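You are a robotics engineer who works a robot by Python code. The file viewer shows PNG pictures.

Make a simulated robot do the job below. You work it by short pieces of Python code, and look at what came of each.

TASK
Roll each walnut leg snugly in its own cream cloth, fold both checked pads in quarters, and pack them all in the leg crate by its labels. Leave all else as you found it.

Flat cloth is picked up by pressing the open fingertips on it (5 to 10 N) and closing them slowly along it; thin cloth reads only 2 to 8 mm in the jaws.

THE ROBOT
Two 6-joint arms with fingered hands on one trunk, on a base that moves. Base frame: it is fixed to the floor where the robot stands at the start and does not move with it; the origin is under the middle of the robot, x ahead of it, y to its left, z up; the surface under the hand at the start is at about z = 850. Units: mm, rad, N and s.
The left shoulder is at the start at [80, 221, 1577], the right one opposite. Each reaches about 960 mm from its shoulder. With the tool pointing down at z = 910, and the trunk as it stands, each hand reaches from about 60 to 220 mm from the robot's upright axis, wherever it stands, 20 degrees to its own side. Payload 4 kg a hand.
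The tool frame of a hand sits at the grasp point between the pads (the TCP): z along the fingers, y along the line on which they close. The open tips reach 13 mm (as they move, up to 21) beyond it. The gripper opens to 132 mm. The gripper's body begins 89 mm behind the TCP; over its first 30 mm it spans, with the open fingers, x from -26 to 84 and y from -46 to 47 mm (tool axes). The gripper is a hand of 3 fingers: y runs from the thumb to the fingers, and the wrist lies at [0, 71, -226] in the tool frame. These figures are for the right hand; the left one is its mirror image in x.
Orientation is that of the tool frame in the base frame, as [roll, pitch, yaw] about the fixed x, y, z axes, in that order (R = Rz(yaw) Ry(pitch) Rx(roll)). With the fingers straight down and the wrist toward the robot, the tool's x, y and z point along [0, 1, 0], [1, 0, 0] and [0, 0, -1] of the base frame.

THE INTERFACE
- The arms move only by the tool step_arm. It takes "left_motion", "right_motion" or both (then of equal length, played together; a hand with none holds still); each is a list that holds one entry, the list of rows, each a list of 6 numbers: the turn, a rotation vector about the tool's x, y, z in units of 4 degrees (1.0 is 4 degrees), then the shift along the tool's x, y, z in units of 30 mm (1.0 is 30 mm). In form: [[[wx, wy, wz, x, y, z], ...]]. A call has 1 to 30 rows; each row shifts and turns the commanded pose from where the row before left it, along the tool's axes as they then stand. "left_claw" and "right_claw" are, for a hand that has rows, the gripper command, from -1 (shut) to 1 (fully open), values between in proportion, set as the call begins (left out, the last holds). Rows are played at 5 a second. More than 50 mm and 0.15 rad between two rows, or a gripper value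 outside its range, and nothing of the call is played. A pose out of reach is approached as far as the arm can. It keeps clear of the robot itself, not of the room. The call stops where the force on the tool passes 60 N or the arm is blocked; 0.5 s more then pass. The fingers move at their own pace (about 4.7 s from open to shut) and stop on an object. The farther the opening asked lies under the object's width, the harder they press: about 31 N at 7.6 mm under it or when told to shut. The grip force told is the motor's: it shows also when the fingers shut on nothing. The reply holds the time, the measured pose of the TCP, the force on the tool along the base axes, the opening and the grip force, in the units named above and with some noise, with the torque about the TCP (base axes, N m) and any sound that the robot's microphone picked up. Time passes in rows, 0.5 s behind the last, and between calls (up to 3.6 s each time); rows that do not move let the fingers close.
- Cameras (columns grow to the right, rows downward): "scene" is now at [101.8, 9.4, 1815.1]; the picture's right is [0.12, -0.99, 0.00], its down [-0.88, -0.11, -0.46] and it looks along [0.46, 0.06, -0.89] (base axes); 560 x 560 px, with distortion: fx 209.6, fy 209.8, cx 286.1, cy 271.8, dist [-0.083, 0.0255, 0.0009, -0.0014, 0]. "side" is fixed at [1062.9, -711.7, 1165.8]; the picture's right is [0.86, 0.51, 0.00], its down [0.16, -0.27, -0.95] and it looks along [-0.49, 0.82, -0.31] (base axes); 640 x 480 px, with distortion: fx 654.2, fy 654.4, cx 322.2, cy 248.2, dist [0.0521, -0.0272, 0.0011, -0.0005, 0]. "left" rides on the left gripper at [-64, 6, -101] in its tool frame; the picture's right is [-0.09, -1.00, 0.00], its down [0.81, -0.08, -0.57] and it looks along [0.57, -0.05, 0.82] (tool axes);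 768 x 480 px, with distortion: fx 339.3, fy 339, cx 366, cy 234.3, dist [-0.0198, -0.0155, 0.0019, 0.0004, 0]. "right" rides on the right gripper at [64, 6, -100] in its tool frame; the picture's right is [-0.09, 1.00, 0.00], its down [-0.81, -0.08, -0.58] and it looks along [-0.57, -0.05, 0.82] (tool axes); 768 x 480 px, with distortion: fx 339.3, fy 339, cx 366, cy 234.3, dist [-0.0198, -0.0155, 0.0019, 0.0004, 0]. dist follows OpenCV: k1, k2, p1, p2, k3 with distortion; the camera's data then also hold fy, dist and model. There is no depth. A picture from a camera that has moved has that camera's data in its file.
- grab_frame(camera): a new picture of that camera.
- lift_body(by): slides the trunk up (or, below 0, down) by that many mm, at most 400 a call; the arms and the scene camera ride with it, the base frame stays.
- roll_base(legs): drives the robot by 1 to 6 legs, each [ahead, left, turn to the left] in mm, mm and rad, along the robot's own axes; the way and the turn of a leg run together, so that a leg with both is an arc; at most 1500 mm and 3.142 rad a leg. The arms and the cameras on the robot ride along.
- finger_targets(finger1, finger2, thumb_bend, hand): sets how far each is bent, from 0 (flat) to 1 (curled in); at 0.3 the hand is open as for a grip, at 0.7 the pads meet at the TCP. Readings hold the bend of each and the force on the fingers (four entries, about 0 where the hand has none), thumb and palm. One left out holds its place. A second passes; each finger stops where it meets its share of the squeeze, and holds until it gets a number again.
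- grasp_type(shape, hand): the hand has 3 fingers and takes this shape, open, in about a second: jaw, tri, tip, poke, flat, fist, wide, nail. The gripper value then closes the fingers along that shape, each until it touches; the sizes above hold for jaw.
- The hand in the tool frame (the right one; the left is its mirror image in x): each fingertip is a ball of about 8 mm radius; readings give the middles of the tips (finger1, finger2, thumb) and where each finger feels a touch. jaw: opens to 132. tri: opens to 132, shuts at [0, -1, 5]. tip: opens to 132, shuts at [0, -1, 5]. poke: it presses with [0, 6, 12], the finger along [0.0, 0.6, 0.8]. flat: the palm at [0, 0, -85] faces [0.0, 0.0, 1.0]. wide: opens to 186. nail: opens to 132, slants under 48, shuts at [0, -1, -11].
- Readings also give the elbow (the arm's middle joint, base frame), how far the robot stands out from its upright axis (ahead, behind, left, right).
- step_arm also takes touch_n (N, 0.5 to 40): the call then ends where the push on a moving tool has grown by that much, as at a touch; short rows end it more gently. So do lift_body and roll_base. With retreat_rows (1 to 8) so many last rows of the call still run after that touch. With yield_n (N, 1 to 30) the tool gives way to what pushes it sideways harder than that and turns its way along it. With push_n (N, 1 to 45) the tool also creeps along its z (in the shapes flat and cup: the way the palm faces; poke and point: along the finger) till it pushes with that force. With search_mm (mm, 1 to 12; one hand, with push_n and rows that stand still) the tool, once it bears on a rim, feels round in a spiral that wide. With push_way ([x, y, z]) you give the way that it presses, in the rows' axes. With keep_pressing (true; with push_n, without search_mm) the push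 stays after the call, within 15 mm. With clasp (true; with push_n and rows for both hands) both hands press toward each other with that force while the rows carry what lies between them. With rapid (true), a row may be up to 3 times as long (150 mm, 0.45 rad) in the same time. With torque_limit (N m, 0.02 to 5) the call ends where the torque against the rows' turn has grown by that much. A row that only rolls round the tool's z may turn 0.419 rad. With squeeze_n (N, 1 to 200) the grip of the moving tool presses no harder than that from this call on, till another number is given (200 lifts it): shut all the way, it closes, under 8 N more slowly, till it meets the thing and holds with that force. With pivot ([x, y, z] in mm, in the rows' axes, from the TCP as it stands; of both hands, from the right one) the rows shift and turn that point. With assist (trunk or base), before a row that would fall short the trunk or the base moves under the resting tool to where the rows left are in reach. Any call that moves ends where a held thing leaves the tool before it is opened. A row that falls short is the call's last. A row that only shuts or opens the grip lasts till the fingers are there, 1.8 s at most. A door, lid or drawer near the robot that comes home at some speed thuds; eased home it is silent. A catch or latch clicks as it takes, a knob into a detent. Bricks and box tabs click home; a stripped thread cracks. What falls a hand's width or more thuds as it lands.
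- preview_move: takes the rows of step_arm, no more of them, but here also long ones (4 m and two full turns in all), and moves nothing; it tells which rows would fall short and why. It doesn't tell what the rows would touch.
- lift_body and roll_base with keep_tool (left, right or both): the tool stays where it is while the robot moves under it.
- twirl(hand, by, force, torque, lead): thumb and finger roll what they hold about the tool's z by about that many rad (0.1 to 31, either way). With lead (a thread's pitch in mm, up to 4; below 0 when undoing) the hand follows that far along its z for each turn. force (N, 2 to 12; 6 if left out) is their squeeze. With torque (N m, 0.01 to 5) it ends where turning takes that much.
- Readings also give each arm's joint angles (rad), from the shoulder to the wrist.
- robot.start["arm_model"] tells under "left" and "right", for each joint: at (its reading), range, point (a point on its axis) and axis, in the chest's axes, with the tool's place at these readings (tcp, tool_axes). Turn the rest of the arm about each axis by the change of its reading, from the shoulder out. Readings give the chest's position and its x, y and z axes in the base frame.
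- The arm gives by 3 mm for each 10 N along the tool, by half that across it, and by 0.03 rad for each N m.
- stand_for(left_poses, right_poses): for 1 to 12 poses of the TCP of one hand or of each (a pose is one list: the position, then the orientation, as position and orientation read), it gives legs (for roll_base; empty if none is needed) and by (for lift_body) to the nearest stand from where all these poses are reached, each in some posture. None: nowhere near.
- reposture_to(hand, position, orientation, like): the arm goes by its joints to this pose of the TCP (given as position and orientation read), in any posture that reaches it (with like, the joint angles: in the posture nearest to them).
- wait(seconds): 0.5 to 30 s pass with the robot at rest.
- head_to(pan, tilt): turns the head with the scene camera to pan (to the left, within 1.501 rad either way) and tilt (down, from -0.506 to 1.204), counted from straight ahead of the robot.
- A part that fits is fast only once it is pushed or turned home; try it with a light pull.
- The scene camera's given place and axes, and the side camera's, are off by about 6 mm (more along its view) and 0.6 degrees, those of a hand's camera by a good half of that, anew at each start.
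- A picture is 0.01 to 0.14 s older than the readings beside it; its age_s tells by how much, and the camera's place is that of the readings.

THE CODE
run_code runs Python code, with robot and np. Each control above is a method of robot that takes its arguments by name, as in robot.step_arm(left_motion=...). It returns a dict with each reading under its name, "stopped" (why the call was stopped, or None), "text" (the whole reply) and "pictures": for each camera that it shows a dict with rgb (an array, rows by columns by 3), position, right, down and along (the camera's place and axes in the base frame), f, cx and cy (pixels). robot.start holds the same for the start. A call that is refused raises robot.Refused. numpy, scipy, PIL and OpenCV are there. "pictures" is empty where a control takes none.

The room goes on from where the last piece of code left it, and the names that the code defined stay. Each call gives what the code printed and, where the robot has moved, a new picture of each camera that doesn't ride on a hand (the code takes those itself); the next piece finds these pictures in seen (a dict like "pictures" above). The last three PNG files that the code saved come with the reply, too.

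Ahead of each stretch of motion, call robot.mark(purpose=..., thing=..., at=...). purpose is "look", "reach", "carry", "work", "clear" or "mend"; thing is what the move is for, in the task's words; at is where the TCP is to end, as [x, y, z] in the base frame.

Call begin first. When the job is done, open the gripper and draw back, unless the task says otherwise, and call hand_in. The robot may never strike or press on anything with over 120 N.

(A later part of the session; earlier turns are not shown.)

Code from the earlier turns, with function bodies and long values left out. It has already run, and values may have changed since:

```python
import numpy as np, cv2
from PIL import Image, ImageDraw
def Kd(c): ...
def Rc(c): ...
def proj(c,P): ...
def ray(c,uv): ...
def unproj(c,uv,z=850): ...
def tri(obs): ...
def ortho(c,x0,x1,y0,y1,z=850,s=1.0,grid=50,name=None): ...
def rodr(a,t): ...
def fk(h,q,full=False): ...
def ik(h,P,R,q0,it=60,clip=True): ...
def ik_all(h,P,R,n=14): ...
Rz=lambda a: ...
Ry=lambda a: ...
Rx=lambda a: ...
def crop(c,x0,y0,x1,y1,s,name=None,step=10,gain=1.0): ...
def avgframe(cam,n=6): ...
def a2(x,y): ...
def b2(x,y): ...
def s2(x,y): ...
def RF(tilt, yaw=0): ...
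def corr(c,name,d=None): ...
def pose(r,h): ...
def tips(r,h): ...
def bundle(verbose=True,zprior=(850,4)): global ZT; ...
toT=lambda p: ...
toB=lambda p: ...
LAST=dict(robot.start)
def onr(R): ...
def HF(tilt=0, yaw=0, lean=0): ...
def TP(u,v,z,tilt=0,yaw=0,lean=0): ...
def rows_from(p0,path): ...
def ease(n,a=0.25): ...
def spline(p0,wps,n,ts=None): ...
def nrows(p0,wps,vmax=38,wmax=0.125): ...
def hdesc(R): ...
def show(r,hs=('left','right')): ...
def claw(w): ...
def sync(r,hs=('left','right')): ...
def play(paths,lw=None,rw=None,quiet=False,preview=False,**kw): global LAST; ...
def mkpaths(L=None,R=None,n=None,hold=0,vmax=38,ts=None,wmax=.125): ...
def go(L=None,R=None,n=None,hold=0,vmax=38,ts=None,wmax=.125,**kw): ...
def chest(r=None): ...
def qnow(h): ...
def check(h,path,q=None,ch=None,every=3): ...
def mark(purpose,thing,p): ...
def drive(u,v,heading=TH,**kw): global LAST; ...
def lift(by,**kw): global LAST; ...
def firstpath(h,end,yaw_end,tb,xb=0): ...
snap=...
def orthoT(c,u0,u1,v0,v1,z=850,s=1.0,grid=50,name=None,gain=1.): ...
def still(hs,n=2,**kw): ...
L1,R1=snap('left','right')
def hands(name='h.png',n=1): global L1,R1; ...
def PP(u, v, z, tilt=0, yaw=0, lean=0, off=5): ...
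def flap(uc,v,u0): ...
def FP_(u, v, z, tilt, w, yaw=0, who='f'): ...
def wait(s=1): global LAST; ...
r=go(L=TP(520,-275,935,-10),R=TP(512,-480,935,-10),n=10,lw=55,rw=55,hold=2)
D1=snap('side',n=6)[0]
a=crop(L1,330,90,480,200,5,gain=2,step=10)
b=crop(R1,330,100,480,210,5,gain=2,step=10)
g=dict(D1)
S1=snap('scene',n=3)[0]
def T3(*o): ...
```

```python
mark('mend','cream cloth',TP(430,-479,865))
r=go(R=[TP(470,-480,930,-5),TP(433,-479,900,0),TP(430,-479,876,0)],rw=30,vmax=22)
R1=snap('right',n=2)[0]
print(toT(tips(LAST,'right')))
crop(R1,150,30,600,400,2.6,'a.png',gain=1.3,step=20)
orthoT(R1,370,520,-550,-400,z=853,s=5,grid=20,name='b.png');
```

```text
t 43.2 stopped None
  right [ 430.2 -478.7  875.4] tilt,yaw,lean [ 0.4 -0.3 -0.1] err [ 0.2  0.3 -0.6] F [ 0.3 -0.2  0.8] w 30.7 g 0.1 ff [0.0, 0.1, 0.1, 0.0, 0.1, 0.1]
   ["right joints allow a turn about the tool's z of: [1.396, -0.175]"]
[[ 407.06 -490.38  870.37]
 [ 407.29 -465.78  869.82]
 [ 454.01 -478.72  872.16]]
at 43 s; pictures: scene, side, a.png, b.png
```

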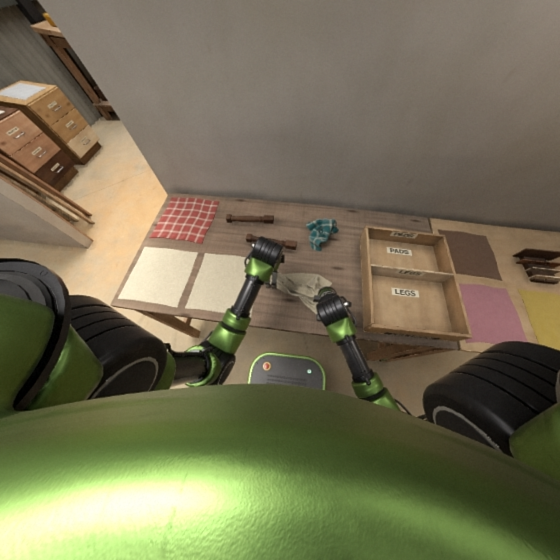

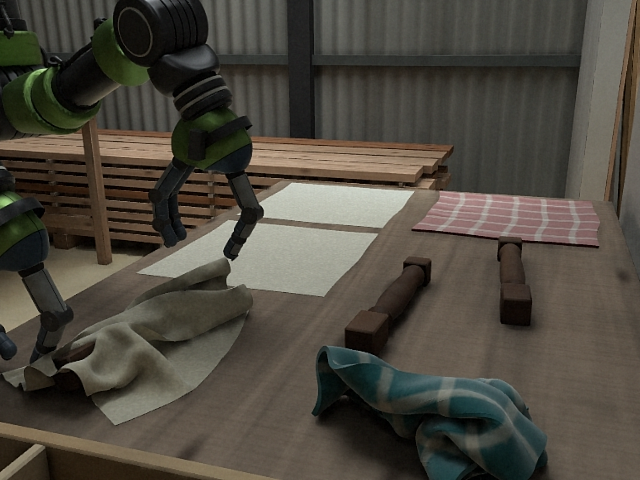

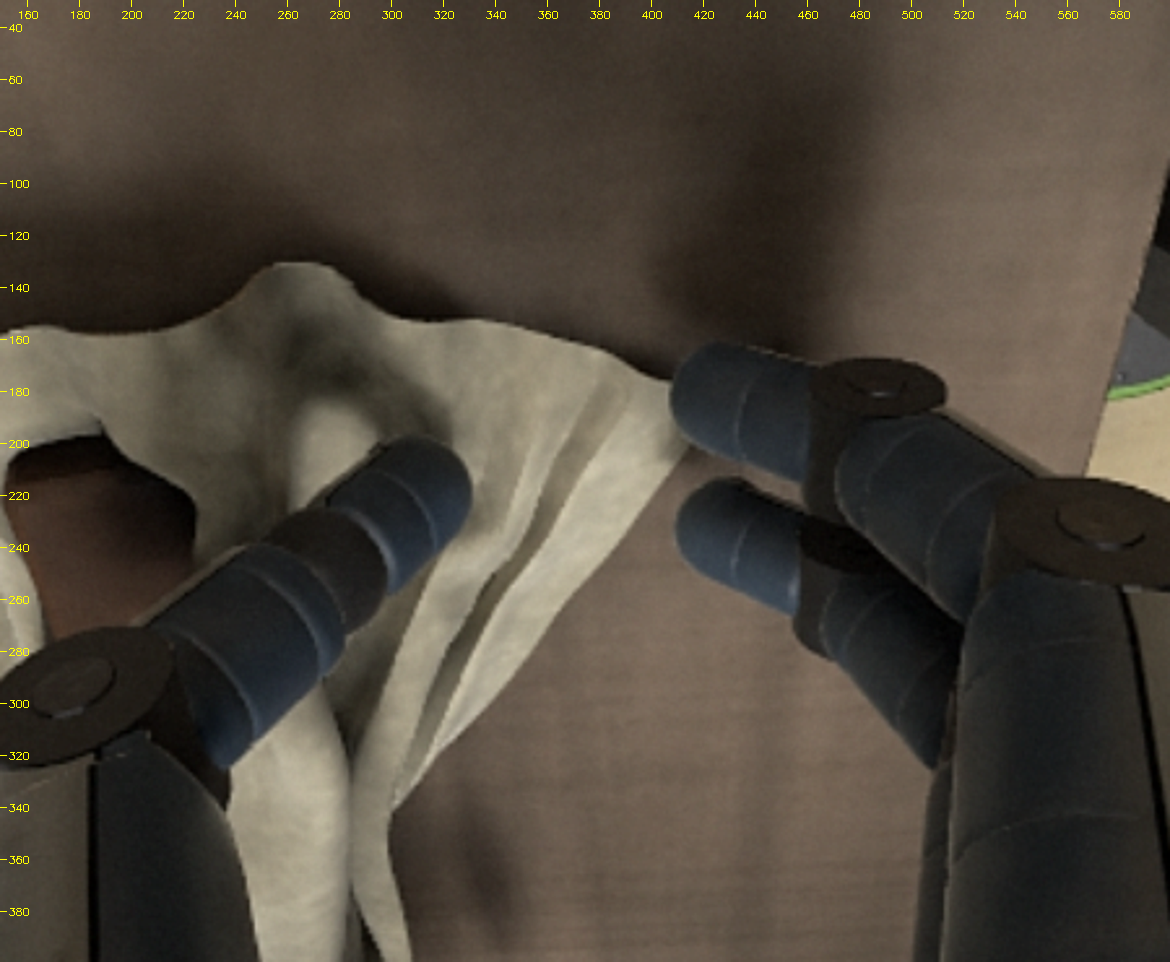

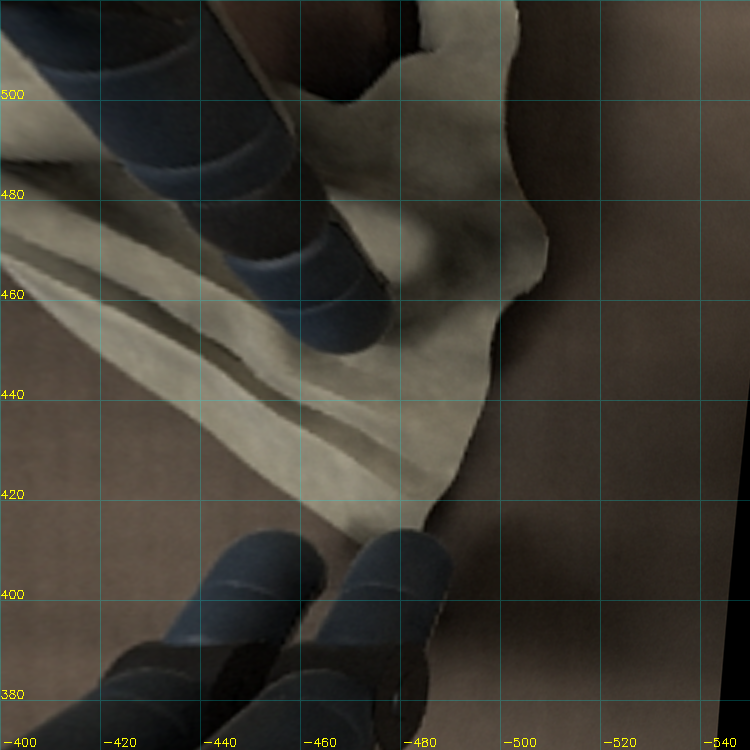

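```python
r=go(R=TP(435,-477,865.5,0,-25),rw=25,n=5)
r=still(['right'],3,push_n=5)
r=still(['right'],6,push_n=5,rw=0,squeeze_n=6)
print(r['right_fingertips'])
R1=snap('right',n=2)[0]
crop(R1,150,30,600,400,2.6,'a.png',gain=1.3,step=20);
```

```text
t 44.8 stopped None
  right [ 434.8 -476.5  865.4] tilt,yaw,lean [  0.7 -25.2  -0.1] err [-0.2  0.5 -0.1] F [ 0.  -0.3  1.2] w 24.2 g 0.1 ff [0.0, 0.1, 0.1, 0.0, 0.0, 0.0]
   ["right joints allow a turn about the tool's z of: [0.873, -0.698]"]
t 45.8 stopped None
  right [ 434.9 -476.4  865. ] tilt,yaw,lean [  0.6 -25.    0. ] err [-0.1  0.6 -0.5] F [-0.4 -0.4  4.3] w 24.7 g 0.2 ff [0.0, 0.0, 0.1, 0.0, 0.1, 0.0]
   ['left_mean force: [0.31, -0.58, 0.02]', 'right_mean force: [-0.21, -0.42, 3.44]', "right joints allow a turn about the tool's z of: [0.873, -0.698]"]
t 49.0 stopped None
  right [ 436.  -476.5  865.7] tilt,yaw,lean [  0.8 -25.    0. ] err [1.  0.5 0.2] F [ 1.9 -0.5  4. ] w 0.0 g 6.0 ff [0.0, 0.0, 0.0, 0.1, 0.1, 0.0]
   ['left_mean force: [0.35, -0.58, -0.04]', 'right_mean force: [1.44, -0.28, 5.14]', "right joints allow a turn about the tool's z of: [0.873, -0.698]"]
[[11.4, 5.6, 6.0], [-11.9, 5.8, 6.5], [-0.1, -6.0, 5.3]]
at 49 s; pictures: scene, side, a.png
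```

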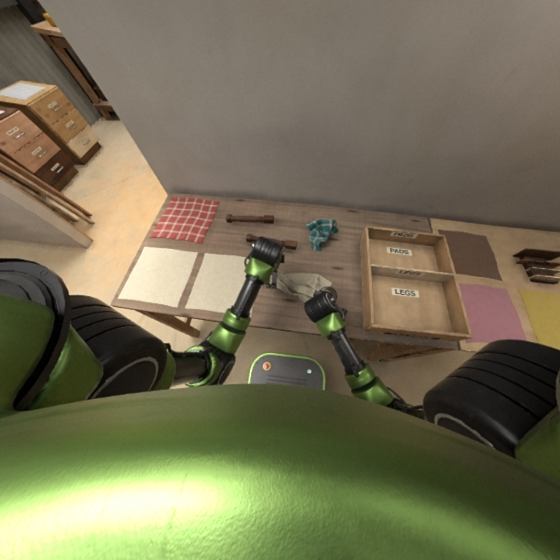

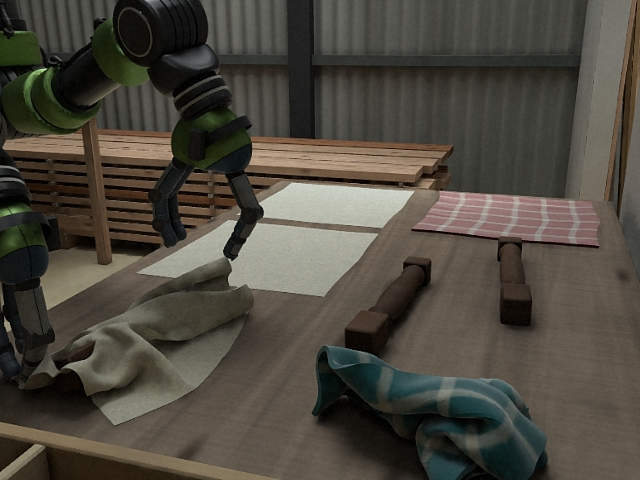

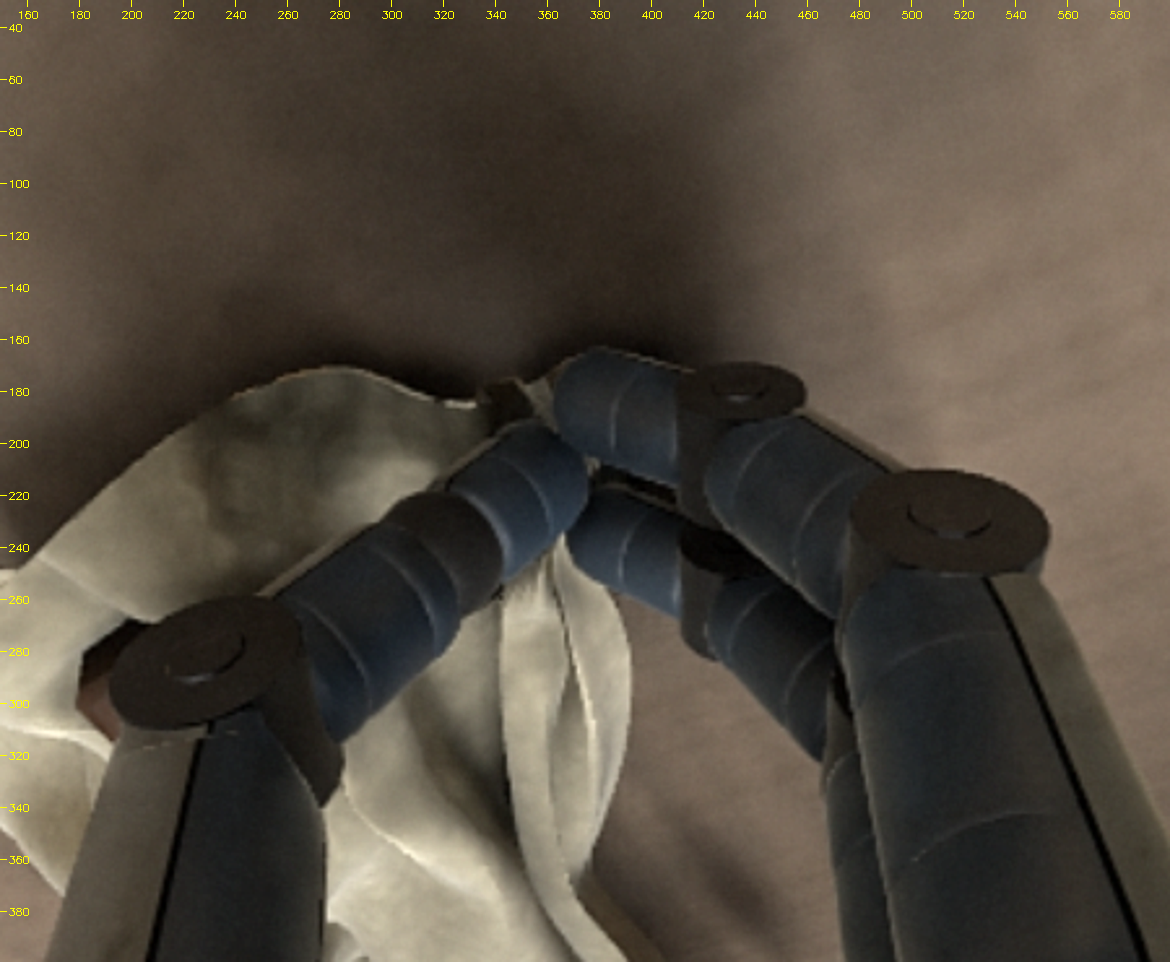

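```python
def side(name='b.png',box=(0,200,330,450),s=4,n=2):
    global D1
    D1=snap('side',n=n)[0]; crop(D1,*box,s,name,gain=1.4,step=20)
r=go(R=[TP(440,-478,895,0,-20),TP(470,-484,940,0,-12)],n=9)
print(r['right_fingertips'])
hands(); side()
```

```text
t 51.2 stopped None
  right [ 469.8 -482.3  938.8] tilt,yaw,lean [  0.1 -11.9  -0.2] err [-0.2  1.7 -1.2] F [ 0.1 -0.8  0. ] w 0.0 g 5.6 ff [0.0, 0.1, 0.0, 0.0, 0.1, 0.1]
   ["right joints allow a turn about the tool's z of: [1.047, -0.349]"]
[[11.4, 5.6, 6.0], [-11.9, 5.8, 6.5], [-0.1, -6.0, 5.3]]
at 51 s; pictures: scene, side, h.png, b.png
```

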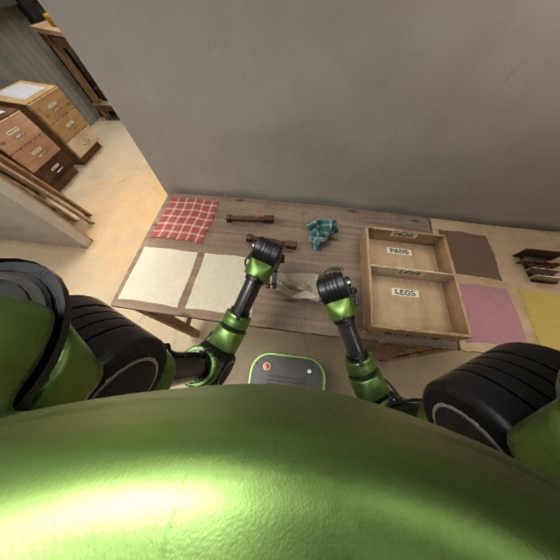

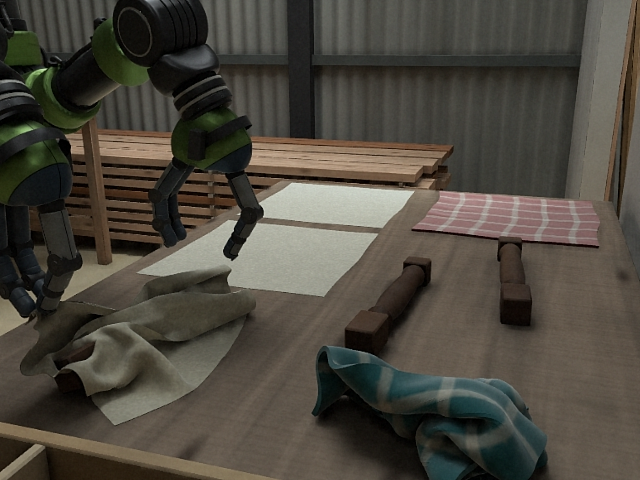

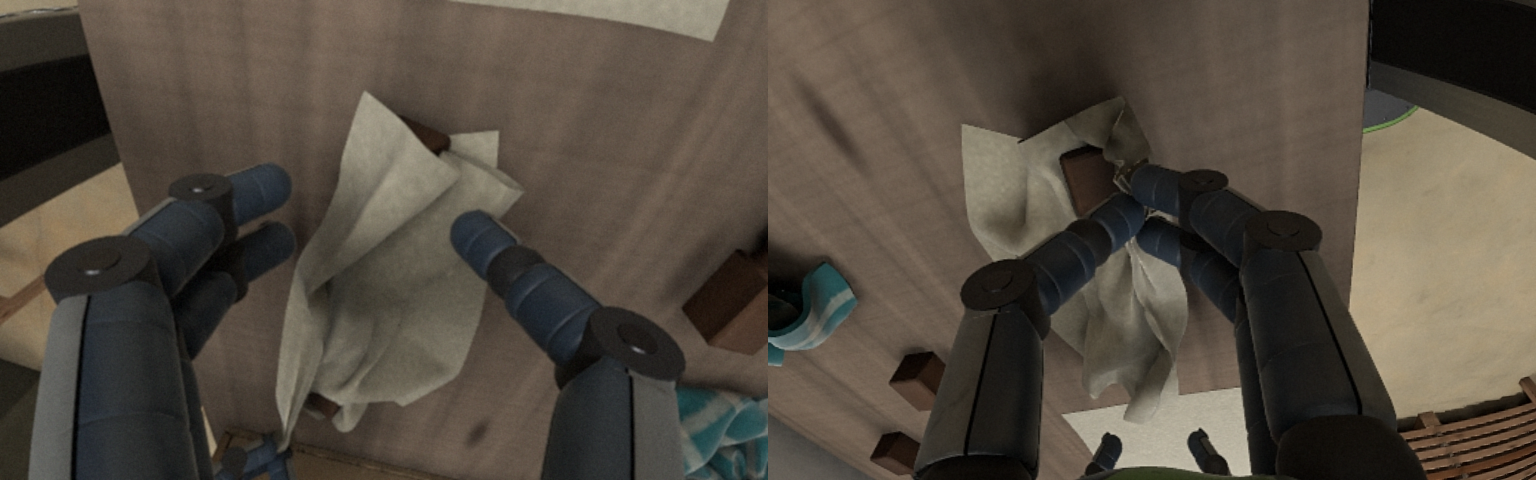

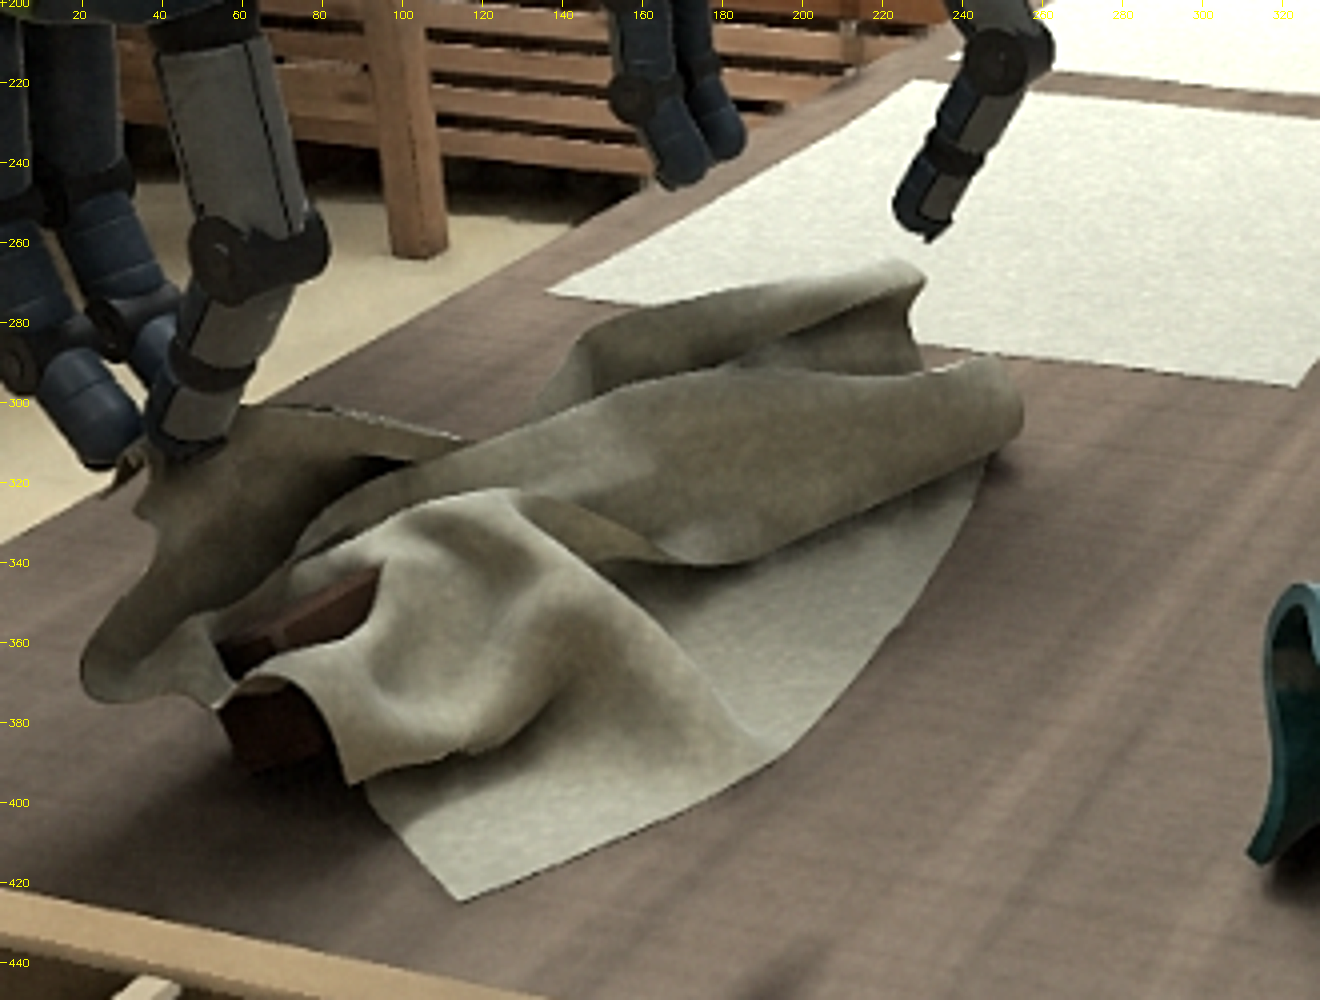

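```python
r=go(R=TP(495,-495,985,0,-10),n=10,touch_n=4)
print(r['right_fingertips'])
hands(); side()
```

```text
t 54.5 stopped None
  right [ 494.4 -493.8  983.6] tilt,yaw,lean [  0.4 -10.3  -0.1] err [-0.6  1.2 -1.4] F [ 0.  -0.3 -0.7] w 0.0 g 6.1 ff [0.0, 0.1, 0.0, 0.0, 0.0, 0.0]
   ["right joints allow a turn about the tool's z of: [0.873, -0.349]"]
[[11.4, 5.6, 6.0], [-11.9, 5.8, 6.5], [-0.1, -6.0, 5.3]]
at 55 s; pictures: scene, side, h.png, b.png
```

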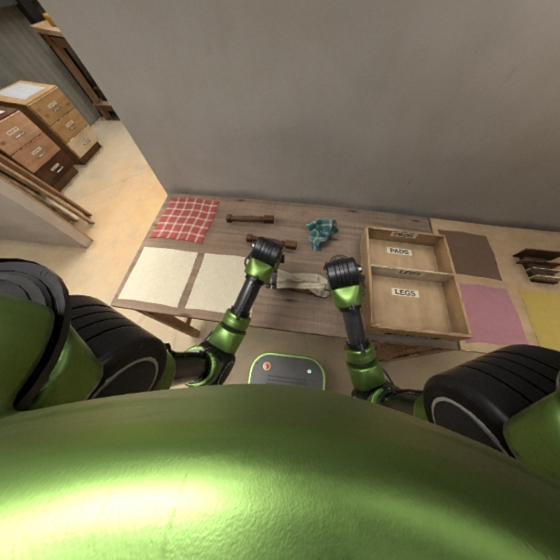

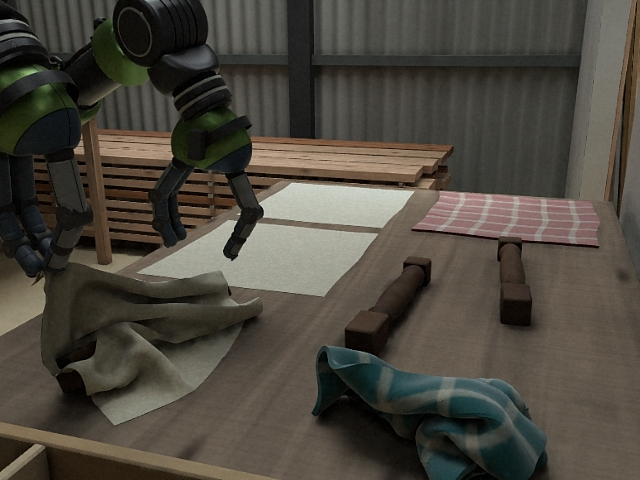

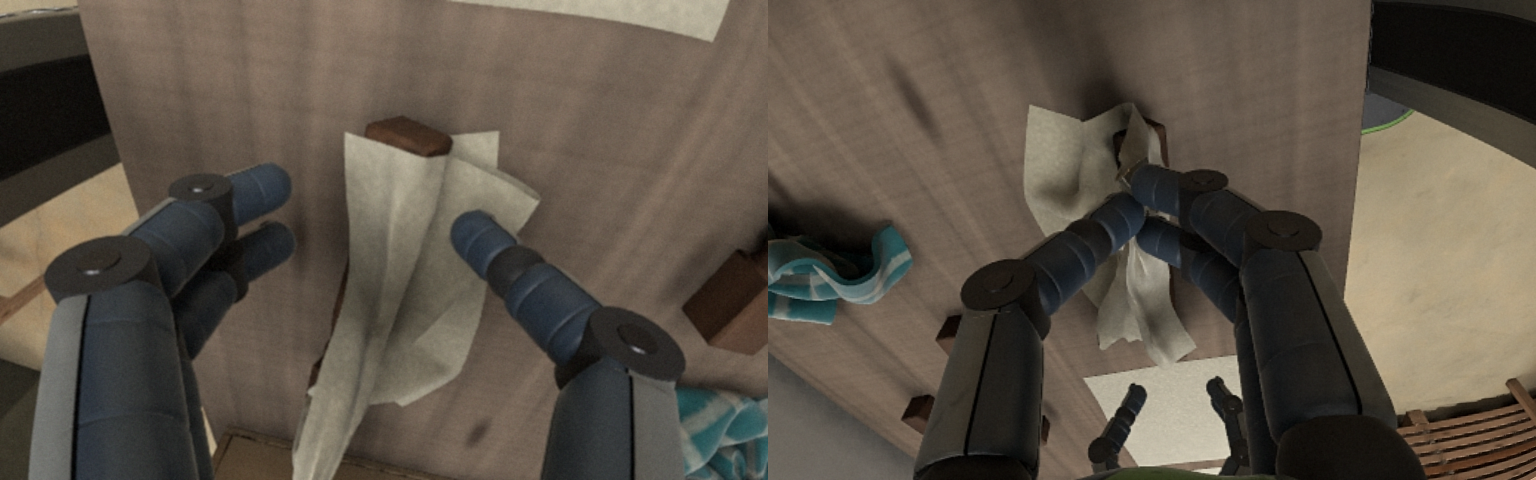

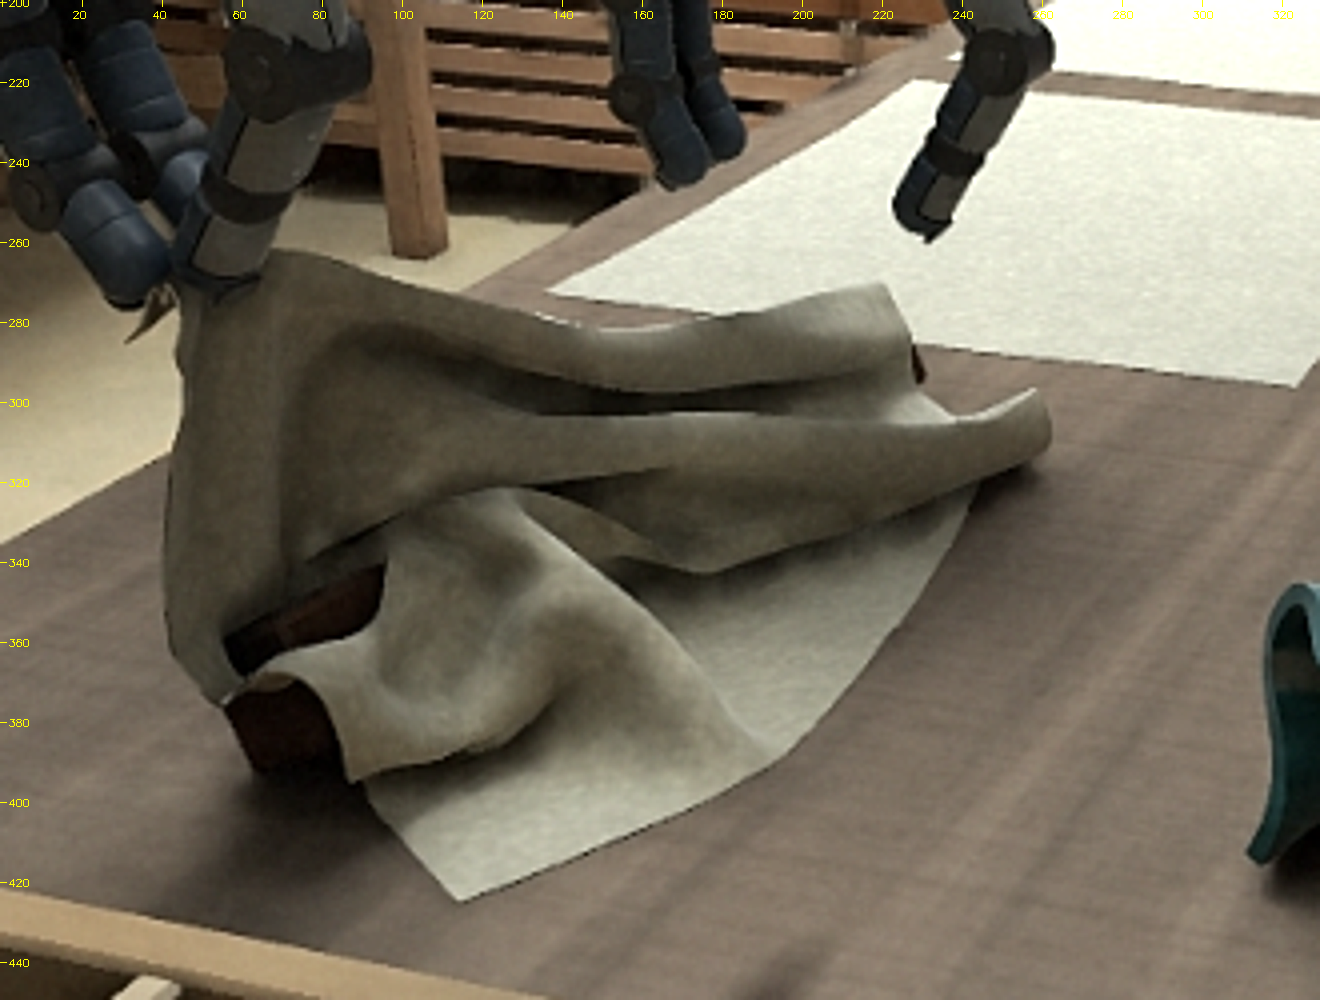

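```python
r=go(R=TP(515,-495,1012,0,-10),n=9,touch_n=4,hold=2)
print(r['right_fingertips'])
hands(); side()
```

```text
t 57.3 stopped None
  right [ 513.9 -494.  1011.4] tilt,yaw,lean [  0.4 -10.4  -0.1] err [-1.1  1.  -0.6] F [ 0.1 -0.4 -1.3] w 0.0 g 5.8 ff [0.0, 0.0, 0.0, 0.1, 0.0, 0.1]
   ['left_mean force: [0.29, -0.65, -0.16]', 'right_mean force: [0.18, -0.39, -1.45]', "right joints allow a turn about the tool's z of: [0.873, -0.175]"]
[[11.4, 5.6, 6.0], [-11.9, 5.8, 6.5], [-0.1, -6.0, 5.3]]
at 58 s; pictures: scene, side, h.png, b.png
```

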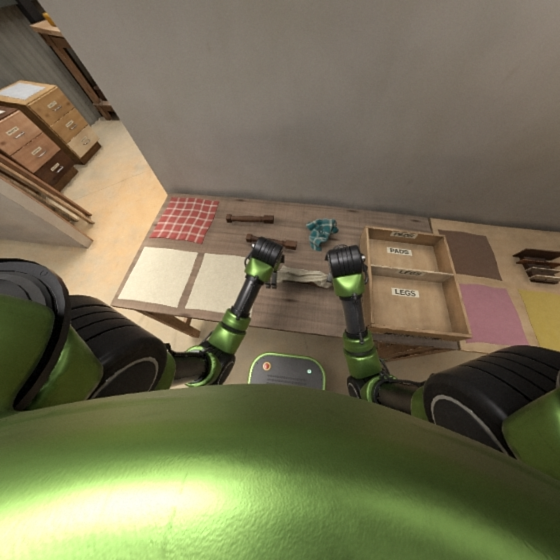

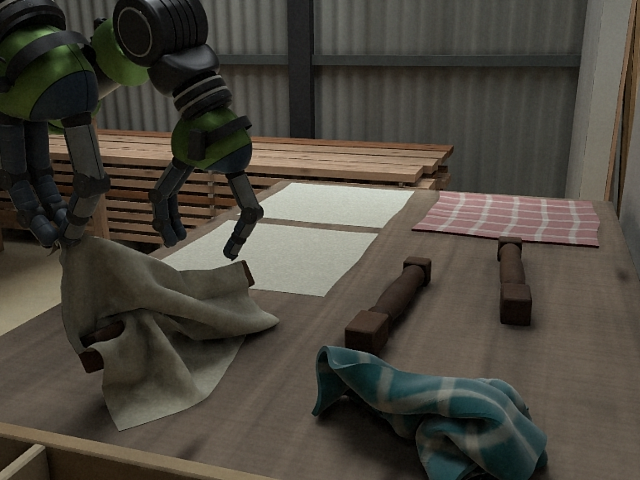

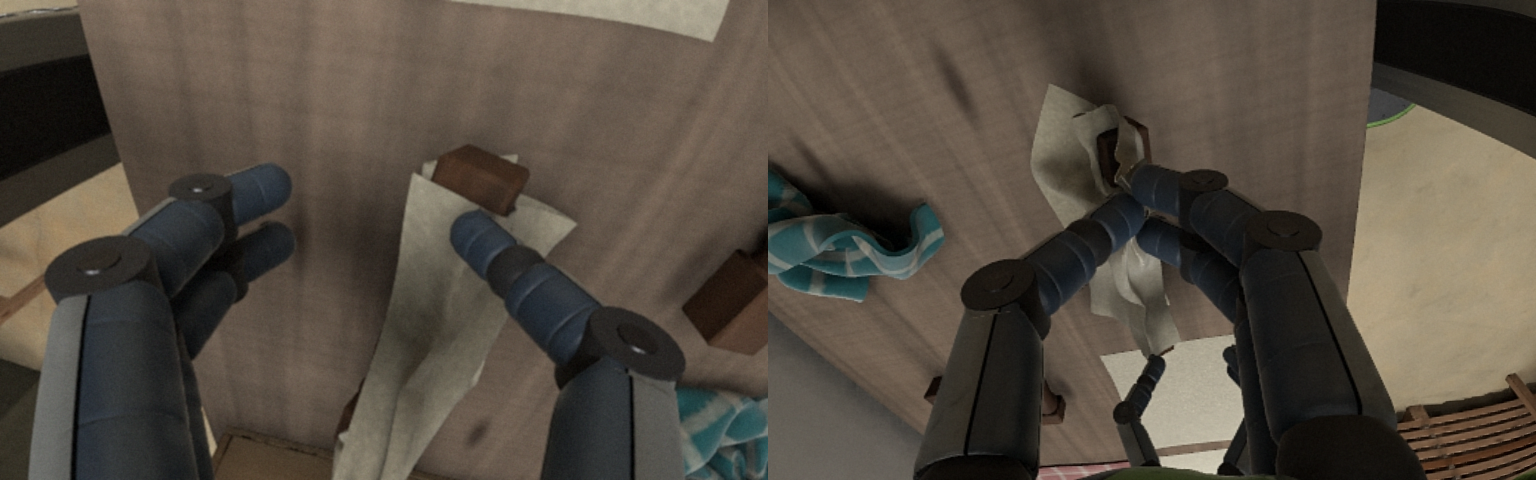

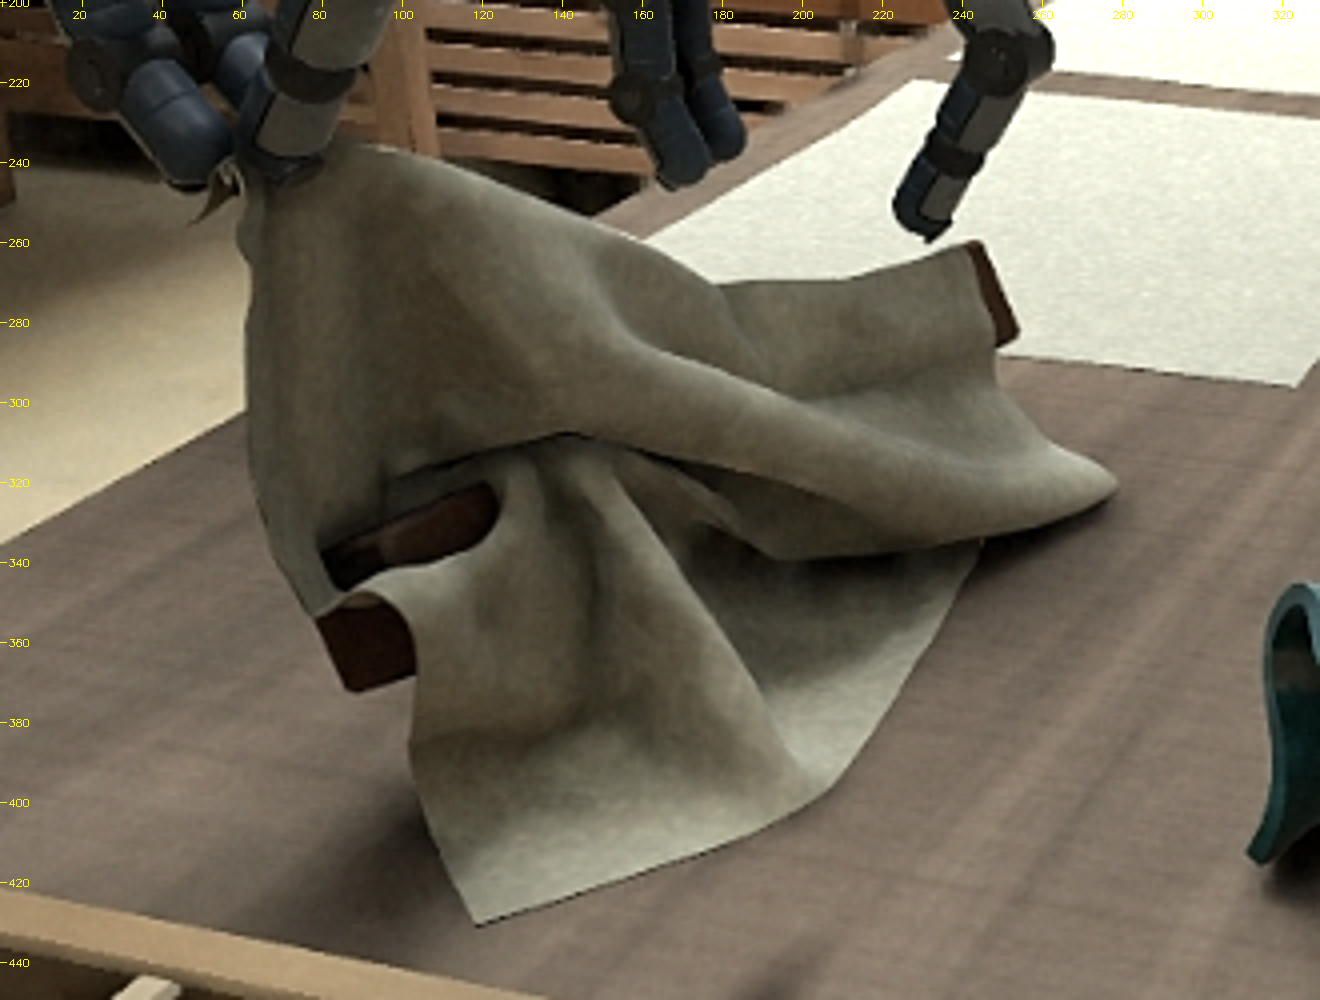

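```python
hands(n=3); D1=snap('side',n=5)[0]
g=dict(D1); g['rgb']=(255*(D1['rgb']/255.)**.6).astype(np.uint8)
crop(g,50,230,290,400,6,'b.png',step=10)
a=crop(L1,380,120,600,260,4,gain=1.6,step=10);b=crop(R1,270,70,430,210,4,gain=1.8,step=10)
Image.fromarray(np.hstack([a,b])).save('a.png')
S1=snap('scene',n=4)[0]; crop(S1,255,245,355,310,12,'c.png',gain=1.3);
```

```text
at 58 s; pictures: b.png, a.png, c.png
```

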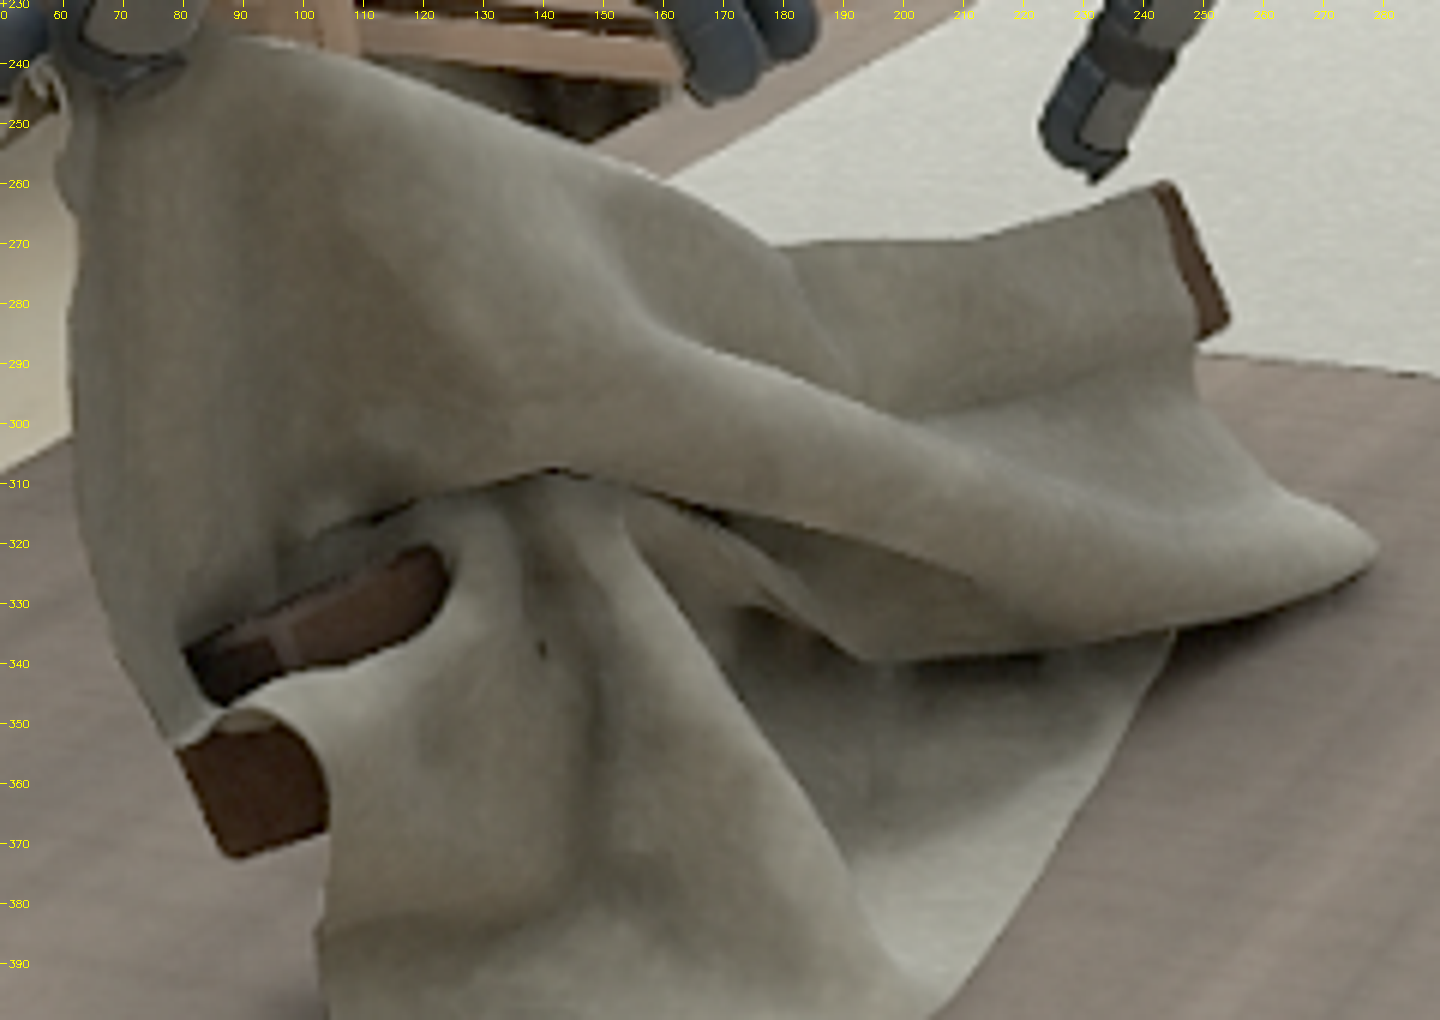

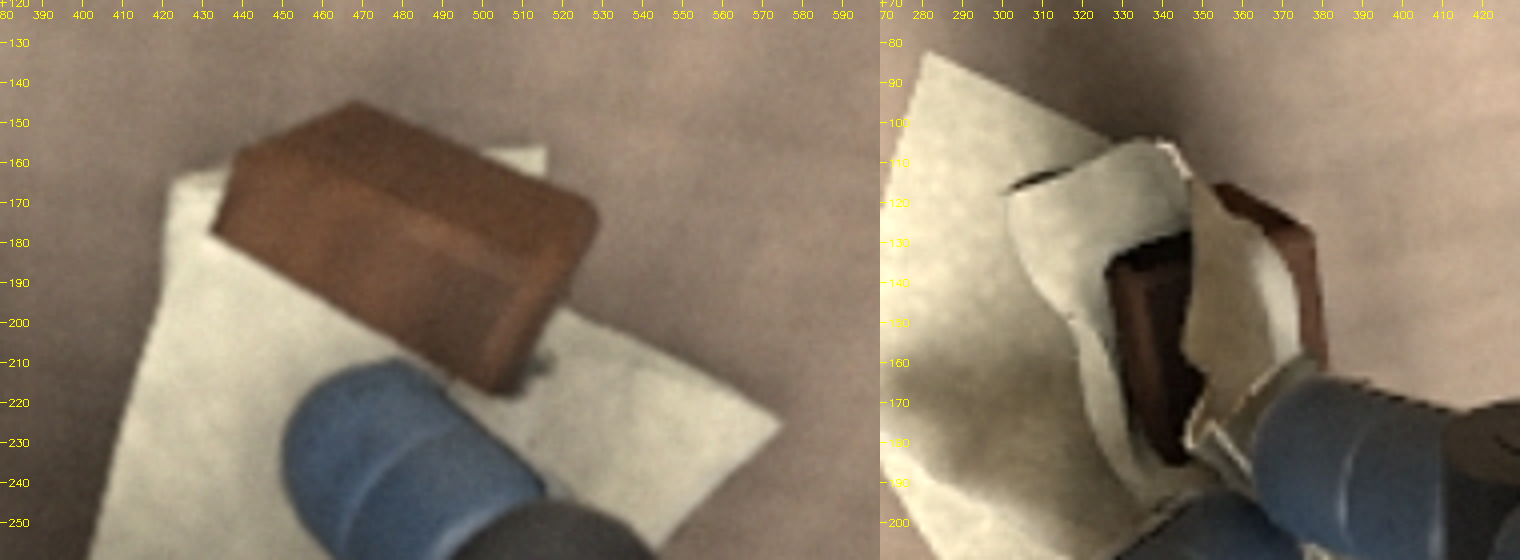

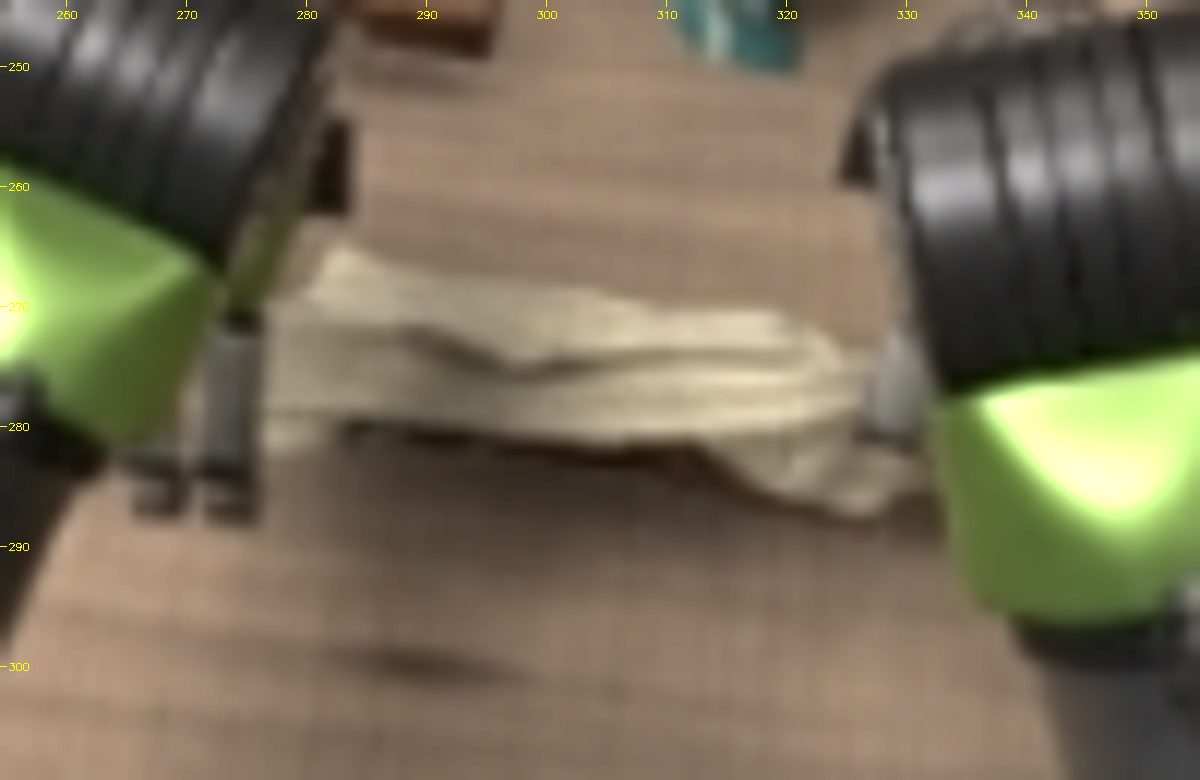

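```python
print(T3((L1,(518,186)),(D1,(245,260))),T3((L1,(529,172)),(D1,(254.5,283))))
print(T3((R1,(332,141)),(D1,(96.5,335))),T3((R1,(355,115)),(D1,(88,372))))
print(toT(LAST['right_ft_torque']),toT(LAST['left_ft_torque']))
print(LAST['text'])
```

```text
(array([ 568.4, -262.1,  910. ]), array([1.8, 1.8])) (array([ 580.2, -265.6,  883.7]), array([1.2, 1.2]))
(array([ 536.6, -497.8,  918.3]), array([0.6, 0.6])) (array([ 523.3, -498.9,  881.2]), array([0.1, 0.1]))
[ 0.05  0.06 -0.01] [ 0.11 -0.05 -0.04]
clock: 57.3
left_position: [568.2, -154.1, 934.3]
left_orientation: [2.972, -0.002, -1.347]
left_wrist_force: [-0.1, -0.6, 0.0]
left_mean force: [0.29, -0.65, -0.16]
left_ft_torque: [0.12, -0.02, -0.04]
left_gripper_width: 55.1
left_grip_force: 0.1
left_shape: jaw
left_bend: [0.53, 0.54, 0.53]
left_finger forces: [0.0, 0.1, 0.0, 0.1, 0.0, 0.0]
left_fingertips: [[-12.0, 36.6, 5.3], [11.9, 35.1, 5.6], [0.7, -36.1, 3.1]]
left_joint angles: [-0.353, -0.03, 0.0, 2.002, -0.175, -1.47, -2.819]
left_elbow: [208.0, -120.0, 1071.0]
right_position: [610.4, -368.1, 1011.4]
right_orientation: [-3.135, -0.002, -1.529]
right_wrist_force: [0.2, -0.4, -1.3]
right_mean force: [0.18, -0.39, -1.45]
right_ft_torque: [0.04, 0.07, -0.01]
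right_gripper_width: 0.0
right_grip_force: 5.8
right_shape: jaw
right_bend: [0.71, 0.71, 0.7]
right_finger forces: [0.0, 0.0, 0.0, 0.1, 0.0, 0.1]
right_fingertips: [[11.4, 5.6, 6.0], [-11.9, 5.8, 6.5], [-0.1, -6.0, 5.3]]
right_joint angles: [-0.375, -0.077, 0.0, 2.265, -0.353, -1.564, -2.693]
right_elbow: [288.0, -542.0, 1070.0]
right joints allow a turn about the tool's z of: [0.873, -0.175]
trunk travel left (down, up): [-699.0, 141.0]
robot x, y, heading: [153.8, -348.5, 0.23]
stands out: [530.0, 290.0, 310.0, 310.0]
chest position: [155.9, -349.3, 1446.8]
chest axes: [[0.9743, 0.2252, -0.0017], [-0.2252, 0.9743, 0.0001], [0.0016, 0.0003, 1.0]]
head pan, tilt: [0.12, 1.089]
at 58 s; pictures: none, as the robot has not moved
```

```python
LOG=[]
_play=play
def play(paths,**kw):
    r=_play(paths,**kw)
    if not kw.get('preview'): LOG.append({k:v for k,v in r.items() if k!='pictures'})
    return r
r=go(R=[TP(490,-495,1003,0,-10),TP(462,-500,975,0,-10)],L=[TP(512,-262,945,-5),TP(505,-255,940,0)],n=12,lw=0,squeeze_n=6,hold=2)
print(r['right_fingertips'],r['left_fingertips'])
hands(); side()
```

```text
t 61.3 stopped None
  left [ 504.8 -256.1  939.4] tilt,yaw,lean [-0.   0.   0.2] err [-0.2 -1.1 -0.6] F [ 0.1 -0.6  0.2] w 0.0 g 2.8 ff [0.0, 0.1, 0.0, 0.0, 0.1, 0.1]
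  right [ 461.5 -498.5  974.8] tilt,yaw,lean [  0.4 -10.4  -0. ] err [-0.5  1.5 -0.2] F [ 0.1 -0.6  0.8] w 0.0 g 6.0 ff [0.0, 0.0, 0.0, 0.0, 0.0, 0.0]
   ['left_mean force: [0.16, -0.31, 0.19]', 'right_mean force: [0.29, -0.5, 0.49]', "left joints allow a turn about the tool's z of: [0.175, -1.222]", "right joints allow a turn about the tool's z of: [0.873, -0.349]"]
[[11.4, 5.6, 6.0], [-11.9, 5.8, 6.5], [-0.1, -6.0, 5.3]] [[-12.0, 2.7, 5.7], [12.4, 3.5, 5.2], [0.1, -6.8, 4.0]]
at 61 s; pictures: scene, side, h.png, b.png
```

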